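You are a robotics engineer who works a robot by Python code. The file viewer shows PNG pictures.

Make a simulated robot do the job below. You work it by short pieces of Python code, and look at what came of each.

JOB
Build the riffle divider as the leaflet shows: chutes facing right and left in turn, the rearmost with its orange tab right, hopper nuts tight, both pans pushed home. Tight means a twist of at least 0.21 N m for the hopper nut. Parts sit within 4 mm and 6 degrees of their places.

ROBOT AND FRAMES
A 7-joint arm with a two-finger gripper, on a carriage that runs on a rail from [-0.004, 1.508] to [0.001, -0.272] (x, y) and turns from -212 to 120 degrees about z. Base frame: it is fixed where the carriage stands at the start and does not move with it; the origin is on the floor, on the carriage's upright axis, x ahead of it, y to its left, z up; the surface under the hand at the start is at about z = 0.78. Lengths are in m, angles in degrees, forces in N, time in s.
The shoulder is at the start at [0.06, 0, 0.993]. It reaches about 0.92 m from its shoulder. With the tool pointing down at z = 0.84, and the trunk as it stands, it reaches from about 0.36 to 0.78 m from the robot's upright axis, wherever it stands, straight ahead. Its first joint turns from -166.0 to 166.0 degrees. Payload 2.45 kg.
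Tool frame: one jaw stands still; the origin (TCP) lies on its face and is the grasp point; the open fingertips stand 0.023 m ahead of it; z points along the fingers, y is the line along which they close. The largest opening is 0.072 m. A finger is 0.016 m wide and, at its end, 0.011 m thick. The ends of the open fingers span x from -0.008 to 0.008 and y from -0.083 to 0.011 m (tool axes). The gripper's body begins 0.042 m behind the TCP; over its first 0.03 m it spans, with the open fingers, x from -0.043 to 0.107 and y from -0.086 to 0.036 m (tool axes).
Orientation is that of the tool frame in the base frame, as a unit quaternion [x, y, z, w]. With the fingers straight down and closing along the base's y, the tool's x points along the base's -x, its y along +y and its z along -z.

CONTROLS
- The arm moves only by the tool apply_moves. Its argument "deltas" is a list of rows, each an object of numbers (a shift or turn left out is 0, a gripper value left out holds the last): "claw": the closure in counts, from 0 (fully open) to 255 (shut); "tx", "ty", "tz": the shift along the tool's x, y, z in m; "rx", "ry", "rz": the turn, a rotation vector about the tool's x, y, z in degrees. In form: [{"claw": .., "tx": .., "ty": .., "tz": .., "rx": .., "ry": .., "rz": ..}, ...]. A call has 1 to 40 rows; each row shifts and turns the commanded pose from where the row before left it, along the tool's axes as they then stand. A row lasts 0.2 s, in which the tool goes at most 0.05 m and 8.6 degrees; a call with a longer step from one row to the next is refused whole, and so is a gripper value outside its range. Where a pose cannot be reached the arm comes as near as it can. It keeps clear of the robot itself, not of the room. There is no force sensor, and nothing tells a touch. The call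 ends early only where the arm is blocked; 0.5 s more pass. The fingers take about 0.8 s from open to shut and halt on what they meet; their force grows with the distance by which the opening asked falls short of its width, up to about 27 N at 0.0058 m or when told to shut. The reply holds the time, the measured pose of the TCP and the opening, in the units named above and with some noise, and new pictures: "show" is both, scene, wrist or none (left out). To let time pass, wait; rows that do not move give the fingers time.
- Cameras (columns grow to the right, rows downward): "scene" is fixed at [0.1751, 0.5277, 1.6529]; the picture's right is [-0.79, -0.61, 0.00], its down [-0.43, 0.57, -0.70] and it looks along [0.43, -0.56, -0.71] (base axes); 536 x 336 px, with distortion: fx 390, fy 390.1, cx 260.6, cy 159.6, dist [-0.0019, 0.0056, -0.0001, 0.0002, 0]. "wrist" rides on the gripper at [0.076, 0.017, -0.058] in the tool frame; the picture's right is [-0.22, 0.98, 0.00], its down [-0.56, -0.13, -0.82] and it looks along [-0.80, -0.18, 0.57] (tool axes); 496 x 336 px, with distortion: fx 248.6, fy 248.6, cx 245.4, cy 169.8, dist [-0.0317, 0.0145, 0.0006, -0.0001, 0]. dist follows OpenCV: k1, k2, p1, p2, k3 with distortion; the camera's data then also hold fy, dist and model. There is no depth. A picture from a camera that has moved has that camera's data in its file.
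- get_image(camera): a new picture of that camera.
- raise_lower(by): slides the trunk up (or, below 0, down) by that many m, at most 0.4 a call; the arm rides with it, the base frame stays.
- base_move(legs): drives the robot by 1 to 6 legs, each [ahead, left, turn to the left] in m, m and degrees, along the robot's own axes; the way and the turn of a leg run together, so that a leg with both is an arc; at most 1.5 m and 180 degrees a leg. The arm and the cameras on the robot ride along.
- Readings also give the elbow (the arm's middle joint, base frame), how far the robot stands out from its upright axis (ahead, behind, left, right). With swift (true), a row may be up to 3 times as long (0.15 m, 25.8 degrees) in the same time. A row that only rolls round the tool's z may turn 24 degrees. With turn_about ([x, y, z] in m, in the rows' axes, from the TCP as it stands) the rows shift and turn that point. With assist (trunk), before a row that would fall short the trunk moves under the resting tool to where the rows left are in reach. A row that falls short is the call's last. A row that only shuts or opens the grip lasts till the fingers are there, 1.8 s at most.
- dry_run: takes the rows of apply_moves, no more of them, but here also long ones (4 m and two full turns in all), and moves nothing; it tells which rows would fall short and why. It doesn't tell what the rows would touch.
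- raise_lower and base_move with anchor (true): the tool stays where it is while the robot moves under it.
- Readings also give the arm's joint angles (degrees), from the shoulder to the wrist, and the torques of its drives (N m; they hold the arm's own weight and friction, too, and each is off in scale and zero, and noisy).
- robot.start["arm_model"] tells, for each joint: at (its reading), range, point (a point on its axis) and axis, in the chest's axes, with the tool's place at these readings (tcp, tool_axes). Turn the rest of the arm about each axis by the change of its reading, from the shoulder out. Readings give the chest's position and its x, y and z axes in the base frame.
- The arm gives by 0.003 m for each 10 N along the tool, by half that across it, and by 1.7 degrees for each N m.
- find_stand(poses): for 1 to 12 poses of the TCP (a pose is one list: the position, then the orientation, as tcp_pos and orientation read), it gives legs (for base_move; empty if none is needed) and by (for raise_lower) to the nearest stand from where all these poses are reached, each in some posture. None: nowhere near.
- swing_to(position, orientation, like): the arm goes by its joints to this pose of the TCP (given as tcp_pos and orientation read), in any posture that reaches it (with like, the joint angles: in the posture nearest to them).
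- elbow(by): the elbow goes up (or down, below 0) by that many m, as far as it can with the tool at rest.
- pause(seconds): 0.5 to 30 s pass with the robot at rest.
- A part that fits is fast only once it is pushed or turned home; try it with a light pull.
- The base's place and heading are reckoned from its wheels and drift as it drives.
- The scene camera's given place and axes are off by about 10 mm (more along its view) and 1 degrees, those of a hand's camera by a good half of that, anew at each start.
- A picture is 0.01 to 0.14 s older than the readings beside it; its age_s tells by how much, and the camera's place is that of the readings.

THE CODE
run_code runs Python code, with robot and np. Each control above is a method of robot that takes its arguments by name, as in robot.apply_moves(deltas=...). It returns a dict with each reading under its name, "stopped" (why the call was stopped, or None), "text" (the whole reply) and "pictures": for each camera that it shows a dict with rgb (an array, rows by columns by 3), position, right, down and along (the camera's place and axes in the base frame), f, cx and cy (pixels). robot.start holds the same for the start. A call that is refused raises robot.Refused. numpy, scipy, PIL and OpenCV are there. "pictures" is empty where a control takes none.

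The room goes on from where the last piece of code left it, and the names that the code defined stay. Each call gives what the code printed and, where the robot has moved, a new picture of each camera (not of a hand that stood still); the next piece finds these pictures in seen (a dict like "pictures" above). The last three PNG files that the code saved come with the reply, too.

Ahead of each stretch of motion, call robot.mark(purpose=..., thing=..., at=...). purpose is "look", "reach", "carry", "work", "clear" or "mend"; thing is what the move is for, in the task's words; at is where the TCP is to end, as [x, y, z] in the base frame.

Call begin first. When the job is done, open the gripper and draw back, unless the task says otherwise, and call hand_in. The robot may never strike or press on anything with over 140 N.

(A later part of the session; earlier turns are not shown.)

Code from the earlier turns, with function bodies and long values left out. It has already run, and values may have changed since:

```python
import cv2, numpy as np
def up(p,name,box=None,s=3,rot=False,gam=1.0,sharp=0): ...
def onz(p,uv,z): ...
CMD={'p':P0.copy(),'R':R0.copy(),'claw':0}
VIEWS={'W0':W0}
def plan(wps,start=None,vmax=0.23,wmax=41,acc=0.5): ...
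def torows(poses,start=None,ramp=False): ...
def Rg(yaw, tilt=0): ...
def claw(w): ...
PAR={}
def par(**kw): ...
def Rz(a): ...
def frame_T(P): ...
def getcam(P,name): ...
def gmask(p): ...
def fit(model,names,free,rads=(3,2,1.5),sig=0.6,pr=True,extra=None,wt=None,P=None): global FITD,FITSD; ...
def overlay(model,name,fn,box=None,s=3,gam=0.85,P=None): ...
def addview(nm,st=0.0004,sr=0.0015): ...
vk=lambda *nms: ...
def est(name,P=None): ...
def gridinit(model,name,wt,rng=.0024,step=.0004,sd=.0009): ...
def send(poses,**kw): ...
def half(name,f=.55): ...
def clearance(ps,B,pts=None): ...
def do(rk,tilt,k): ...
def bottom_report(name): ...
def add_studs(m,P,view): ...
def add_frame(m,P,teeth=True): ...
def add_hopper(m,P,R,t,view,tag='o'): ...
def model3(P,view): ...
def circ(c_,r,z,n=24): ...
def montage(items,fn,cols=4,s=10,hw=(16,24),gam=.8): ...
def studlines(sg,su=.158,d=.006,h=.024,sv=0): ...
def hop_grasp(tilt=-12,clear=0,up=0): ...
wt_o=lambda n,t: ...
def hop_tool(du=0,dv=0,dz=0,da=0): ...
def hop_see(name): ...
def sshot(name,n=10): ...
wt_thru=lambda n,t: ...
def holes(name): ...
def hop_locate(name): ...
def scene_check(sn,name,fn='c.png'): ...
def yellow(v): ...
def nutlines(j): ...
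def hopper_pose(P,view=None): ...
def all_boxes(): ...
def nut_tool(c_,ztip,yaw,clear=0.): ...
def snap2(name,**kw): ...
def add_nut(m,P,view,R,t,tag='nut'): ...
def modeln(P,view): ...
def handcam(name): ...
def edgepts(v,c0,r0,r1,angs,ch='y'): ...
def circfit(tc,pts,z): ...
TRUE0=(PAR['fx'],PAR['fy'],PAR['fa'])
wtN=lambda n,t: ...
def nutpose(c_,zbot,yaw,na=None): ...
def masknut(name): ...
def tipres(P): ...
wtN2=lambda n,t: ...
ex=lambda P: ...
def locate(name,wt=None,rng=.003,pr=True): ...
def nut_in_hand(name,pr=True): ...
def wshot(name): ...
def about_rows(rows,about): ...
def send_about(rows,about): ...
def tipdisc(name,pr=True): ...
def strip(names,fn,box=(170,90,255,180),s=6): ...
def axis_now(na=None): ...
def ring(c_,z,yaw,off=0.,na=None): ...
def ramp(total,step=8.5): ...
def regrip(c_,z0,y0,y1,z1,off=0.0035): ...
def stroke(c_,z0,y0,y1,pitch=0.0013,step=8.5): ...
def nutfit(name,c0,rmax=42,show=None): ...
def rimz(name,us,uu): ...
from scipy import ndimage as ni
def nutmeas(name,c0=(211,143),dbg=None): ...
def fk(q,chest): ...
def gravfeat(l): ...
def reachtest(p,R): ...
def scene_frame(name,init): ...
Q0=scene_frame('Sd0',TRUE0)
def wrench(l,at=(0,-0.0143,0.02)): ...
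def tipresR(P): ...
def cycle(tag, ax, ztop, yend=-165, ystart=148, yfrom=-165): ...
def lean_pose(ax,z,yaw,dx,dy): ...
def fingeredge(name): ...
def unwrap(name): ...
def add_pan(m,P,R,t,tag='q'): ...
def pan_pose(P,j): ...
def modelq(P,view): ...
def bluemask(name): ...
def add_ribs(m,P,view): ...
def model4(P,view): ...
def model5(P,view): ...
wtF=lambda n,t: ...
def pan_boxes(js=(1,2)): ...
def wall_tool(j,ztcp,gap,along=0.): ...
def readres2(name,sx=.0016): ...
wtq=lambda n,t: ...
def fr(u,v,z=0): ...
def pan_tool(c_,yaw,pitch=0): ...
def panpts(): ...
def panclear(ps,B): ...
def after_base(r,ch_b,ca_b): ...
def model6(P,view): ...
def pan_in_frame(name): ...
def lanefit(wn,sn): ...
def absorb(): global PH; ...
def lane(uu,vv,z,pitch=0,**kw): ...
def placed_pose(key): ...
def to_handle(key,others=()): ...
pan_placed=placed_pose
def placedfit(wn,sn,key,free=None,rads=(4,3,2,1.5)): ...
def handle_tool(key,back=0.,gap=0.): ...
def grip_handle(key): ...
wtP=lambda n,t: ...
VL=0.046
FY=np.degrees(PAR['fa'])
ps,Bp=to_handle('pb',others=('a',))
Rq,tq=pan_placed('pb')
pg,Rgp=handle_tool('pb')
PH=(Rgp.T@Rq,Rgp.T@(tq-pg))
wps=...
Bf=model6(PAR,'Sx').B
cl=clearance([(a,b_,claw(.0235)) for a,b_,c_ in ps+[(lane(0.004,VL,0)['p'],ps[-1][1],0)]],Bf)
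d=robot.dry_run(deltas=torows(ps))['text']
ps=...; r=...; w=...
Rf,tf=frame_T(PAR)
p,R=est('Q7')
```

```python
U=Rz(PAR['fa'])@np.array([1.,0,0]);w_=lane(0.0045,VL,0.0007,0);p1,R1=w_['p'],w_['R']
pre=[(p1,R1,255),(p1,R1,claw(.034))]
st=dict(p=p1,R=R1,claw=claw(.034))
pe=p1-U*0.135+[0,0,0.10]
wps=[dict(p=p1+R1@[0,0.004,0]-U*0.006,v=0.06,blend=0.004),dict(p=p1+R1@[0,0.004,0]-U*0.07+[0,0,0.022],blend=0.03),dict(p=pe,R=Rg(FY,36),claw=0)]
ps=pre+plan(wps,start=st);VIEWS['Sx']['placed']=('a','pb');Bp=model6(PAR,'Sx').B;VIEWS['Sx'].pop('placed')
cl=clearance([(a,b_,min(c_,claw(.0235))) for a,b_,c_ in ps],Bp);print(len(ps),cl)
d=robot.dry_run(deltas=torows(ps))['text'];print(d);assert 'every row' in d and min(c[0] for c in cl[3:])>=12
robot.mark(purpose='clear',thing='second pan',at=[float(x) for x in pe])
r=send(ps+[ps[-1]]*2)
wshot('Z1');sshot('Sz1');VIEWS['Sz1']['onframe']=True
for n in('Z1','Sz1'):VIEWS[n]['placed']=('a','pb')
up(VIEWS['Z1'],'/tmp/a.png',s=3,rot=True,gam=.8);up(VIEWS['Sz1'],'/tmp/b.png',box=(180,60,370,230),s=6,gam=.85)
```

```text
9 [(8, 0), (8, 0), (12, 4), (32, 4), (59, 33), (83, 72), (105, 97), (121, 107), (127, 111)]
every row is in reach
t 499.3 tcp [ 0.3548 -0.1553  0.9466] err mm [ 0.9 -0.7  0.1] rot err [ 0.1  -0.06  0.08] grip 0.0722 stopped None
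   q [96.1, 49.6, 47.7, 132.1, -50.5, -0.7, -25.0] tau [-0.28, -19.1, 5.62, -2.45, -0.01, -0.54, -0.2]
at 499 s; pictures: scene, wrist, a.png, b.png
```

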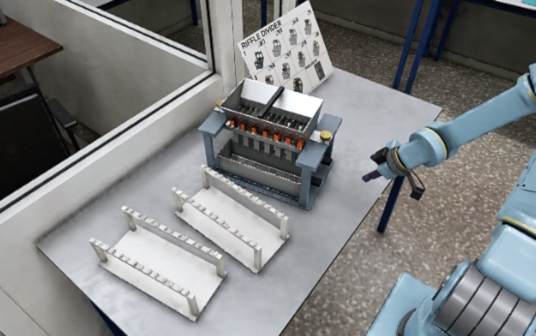

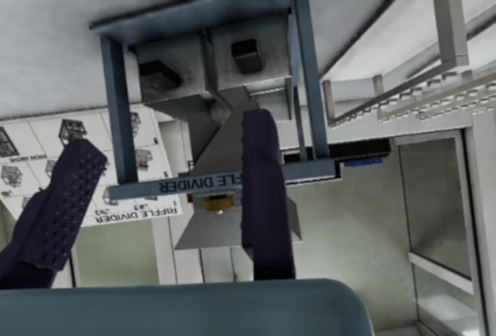

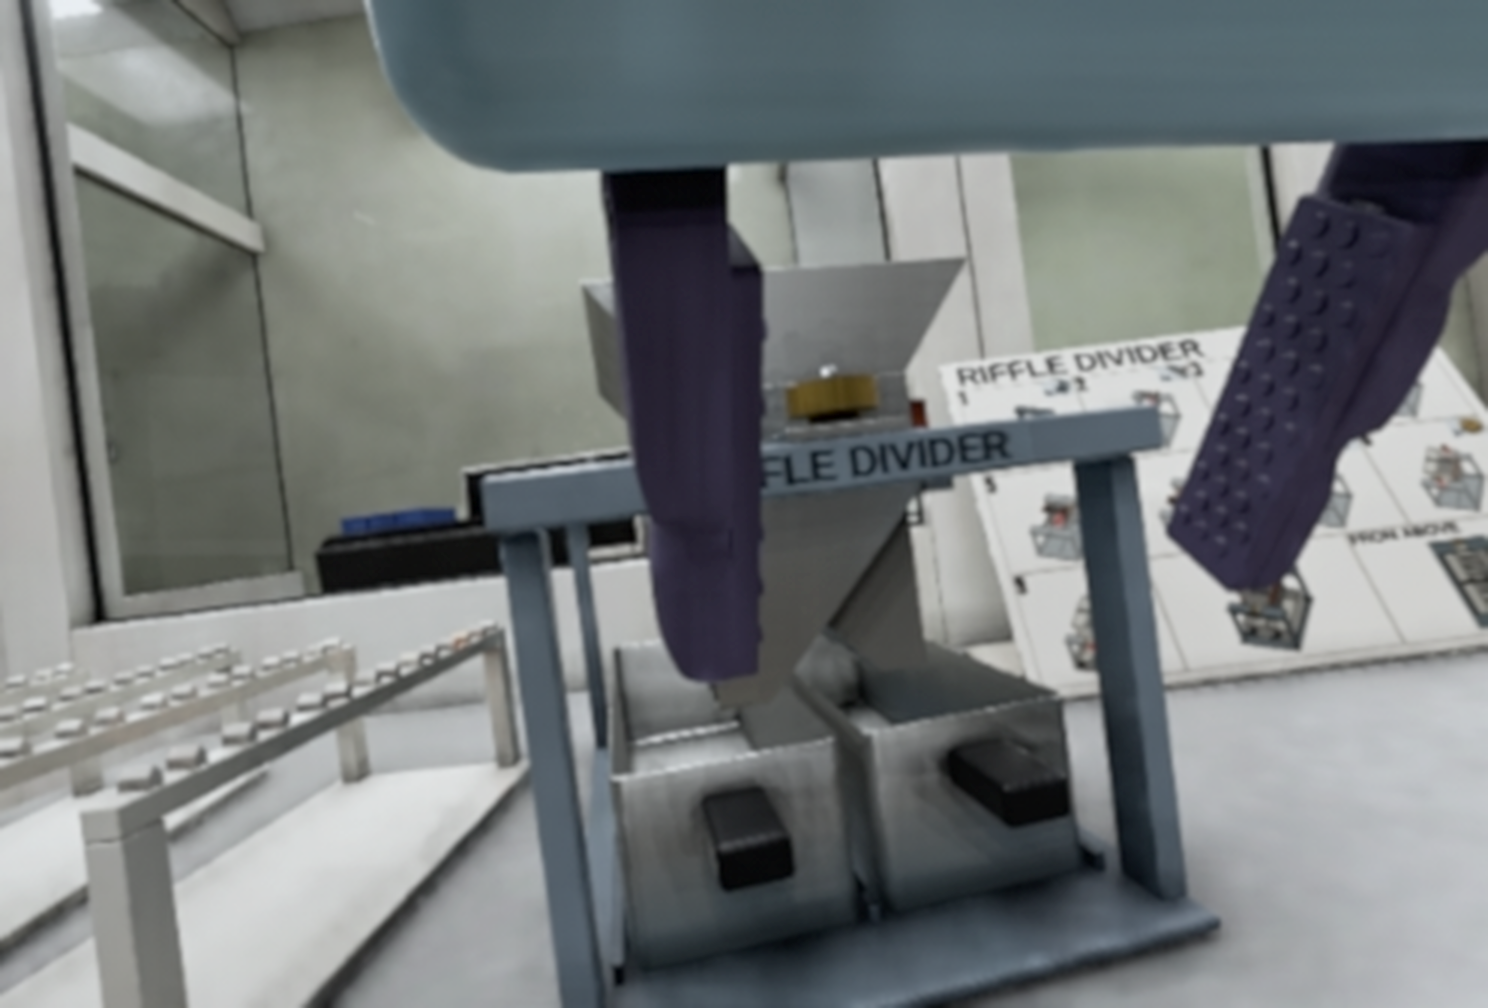

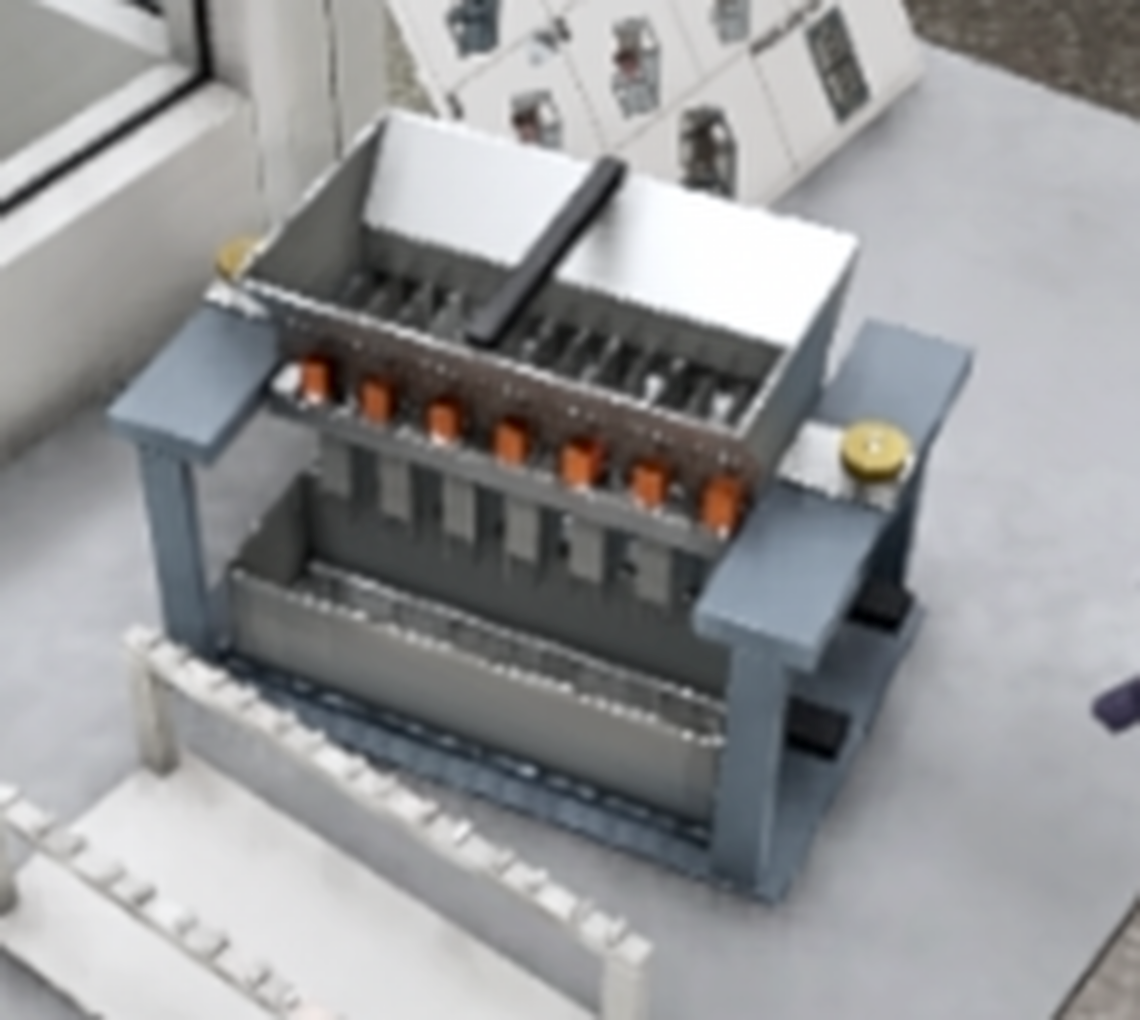

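```python
wtZ=lambda n,t:t in('beam','post','plate','rib','orim','oear')
VIEWS['Z1']['mask']=gmask(VIEWS['Z1'])
gridinit(model6,'Z1',wtZ,rng=.003,sd=.0015);fit(model6,['Z1'],vk('Z1'),wt=wtZ,extra=readres2('Z1'))
for k in('a','pb'):par(**{k+'u':(0.002,.003),k+'v':(PAR[k+'v'],.003),k+'z':(0,.001),k+'a':(0,.01),k+'p':(0,.003)})
addview('Sz1',0.002,0.001);VIEWS['Sz1']['mask']=np.zeros((336,536),bool)
ks=[k+c for k in('a','pb') for c in 'uvza']
fit(model6,['Z1','Sz1'],ks+vk('Z1','Sz1'),rads=(3,2,1.5),wt=lambda n,t:wtZ(n,t) or t in('arim','ahandle','pbrim','pbhandle'),extra=readres2('Z1'))
print({k:(round(PAR[k],4),round(FITSD[k],4)) for k in ks})
overlay(model6,'Z1','/tmp/a.png',box=(70,0,360,260),s=4,gam=.7)
for k in vk('Sz1'):PAR[k]=0
Qz=scene_frame('Sz1',TRUE0);print('frame shift since start',[round(Qz[k]-Q0[k],4) for k in('fx','fy','fa')])
def tabs(name,Q):
    v=VIEWS[name];f=v['rgb'].astype(float);M=(f[...,0]>f[...,2]*1.7)&(f[...,0]>f[...,1]*1.45)&(f[...,0]>90);M[:100]=0;M[170:]=0;M[:,:215]=0;M[:,320:]=0
    lab,n=ni.label(M);R,t=frame_T(Q);out=[]
    for j in range(1,n+1):
        if (lab==j).sum()>8:out.append(R.T@(onz(getcam(Q,name),np.array(ni.center_of_mass(lab==j))[::-1],0.972).reshape(3)-t))
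    return np.round(np.array(sorted(out,key=lambda x:-x[0]))[:,:2],4)
print('left tabs u,v before the nuts',tabs('Sd0',Q0).T,'\nnow',tabs('Sz1',Qz).T,sep='\n')
a,b_=VIEWS['SH6']['rgb'].astype(float),VIEWS['Sz1']['rgb'].astype(float)
up(np.clip(128+1.5*(b_-a),0,255).astype(np.uint8),'/tmp/b.png',s=2)
```

```text
[('Z1', 644, 0.33)]
[('Z1', 804, 0.32), ('Sz1', 450, 0.28)]
{'au': (np.float64(0.004), np.float64(0.0014)), 'av': (np.float64(-0.0486), np.float64(0.0012)), 'az': (np.float64(0.0007), np.float64(0.0005)), 'aa': (np.float64(-0.0018), np.float64(0.0068)), 'pbu': (np.float64(0.0041), np.float64(0.0011)), 'pbv': (np.float64(0.0467), np.float64(0.0005)), 'pbz': (np.float64(0.0004), np.float64(0.0004)), 'pba': (np.float64(0.0059), np.float64(0.0031))}
[('Sz1', 336, 0.28)]
frame shift since start [np.float64(-0.001), np.float64(-0.0037), np.float64(0.0003)]
left tabs u,v before the nuts
[[ 0.0939  0.0573  0.0257 -0.0077 -0.0428 -0.0768 -0.1113]
 [ 0.0591  0.0608  0.0589  0.0608  0.0606  0.0597  0.058 ]]

now
[[ 0.0933  0.0594  0.0244 -0.0089 -0.0432 -0.0755 -0.1088]
 [ 0.0579  0.0605  0.0593  0.0597  0.0593  0.0581  0.0554]]
at 499 s; pictures: a.png, b.png
```

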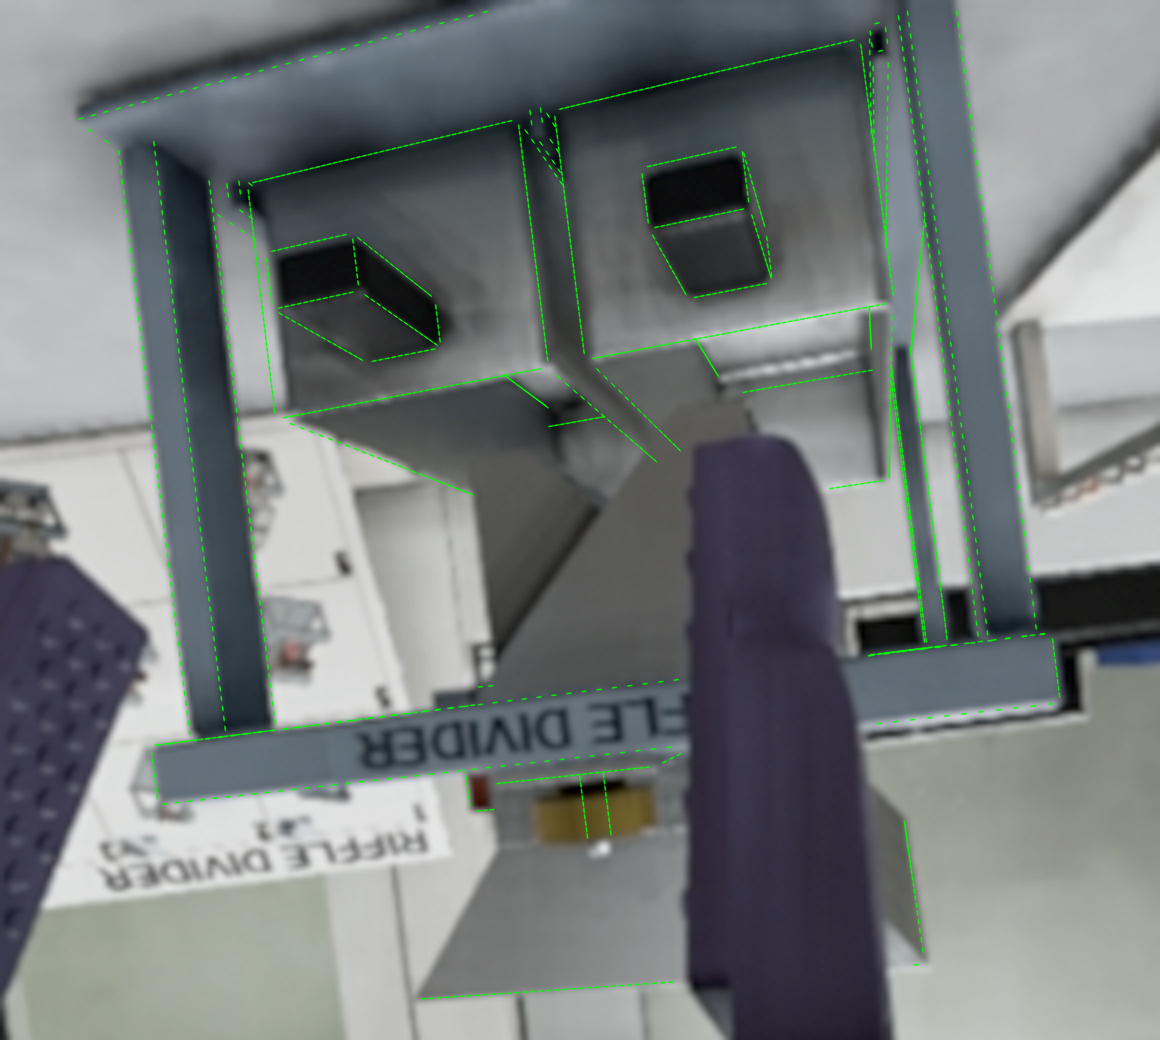

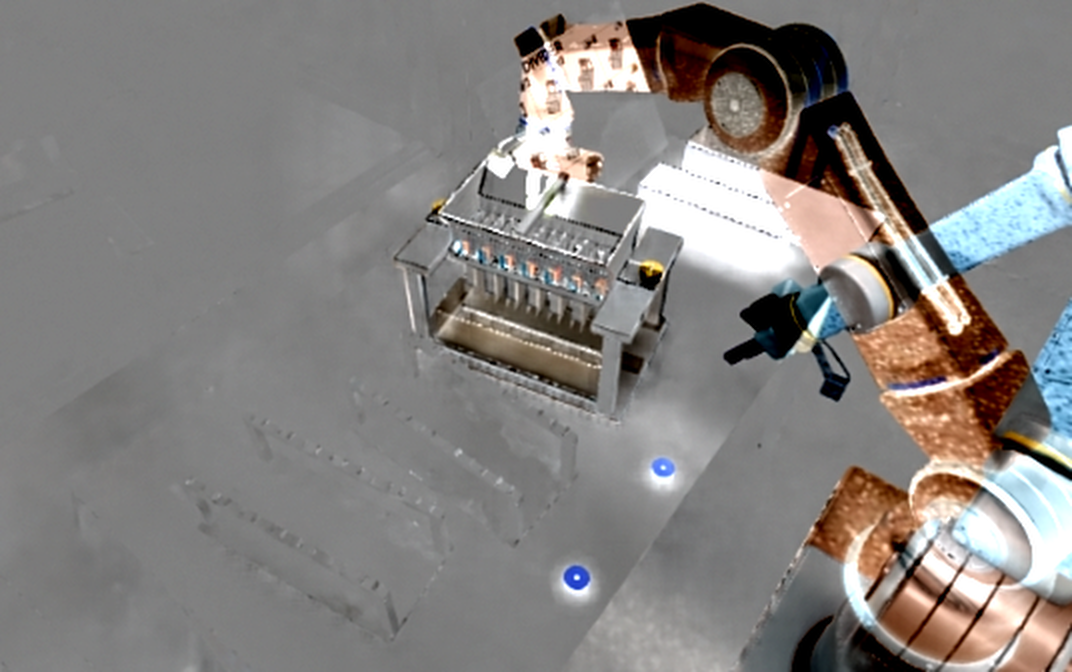

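Request:
hand_in()

```text
Handed in.
```

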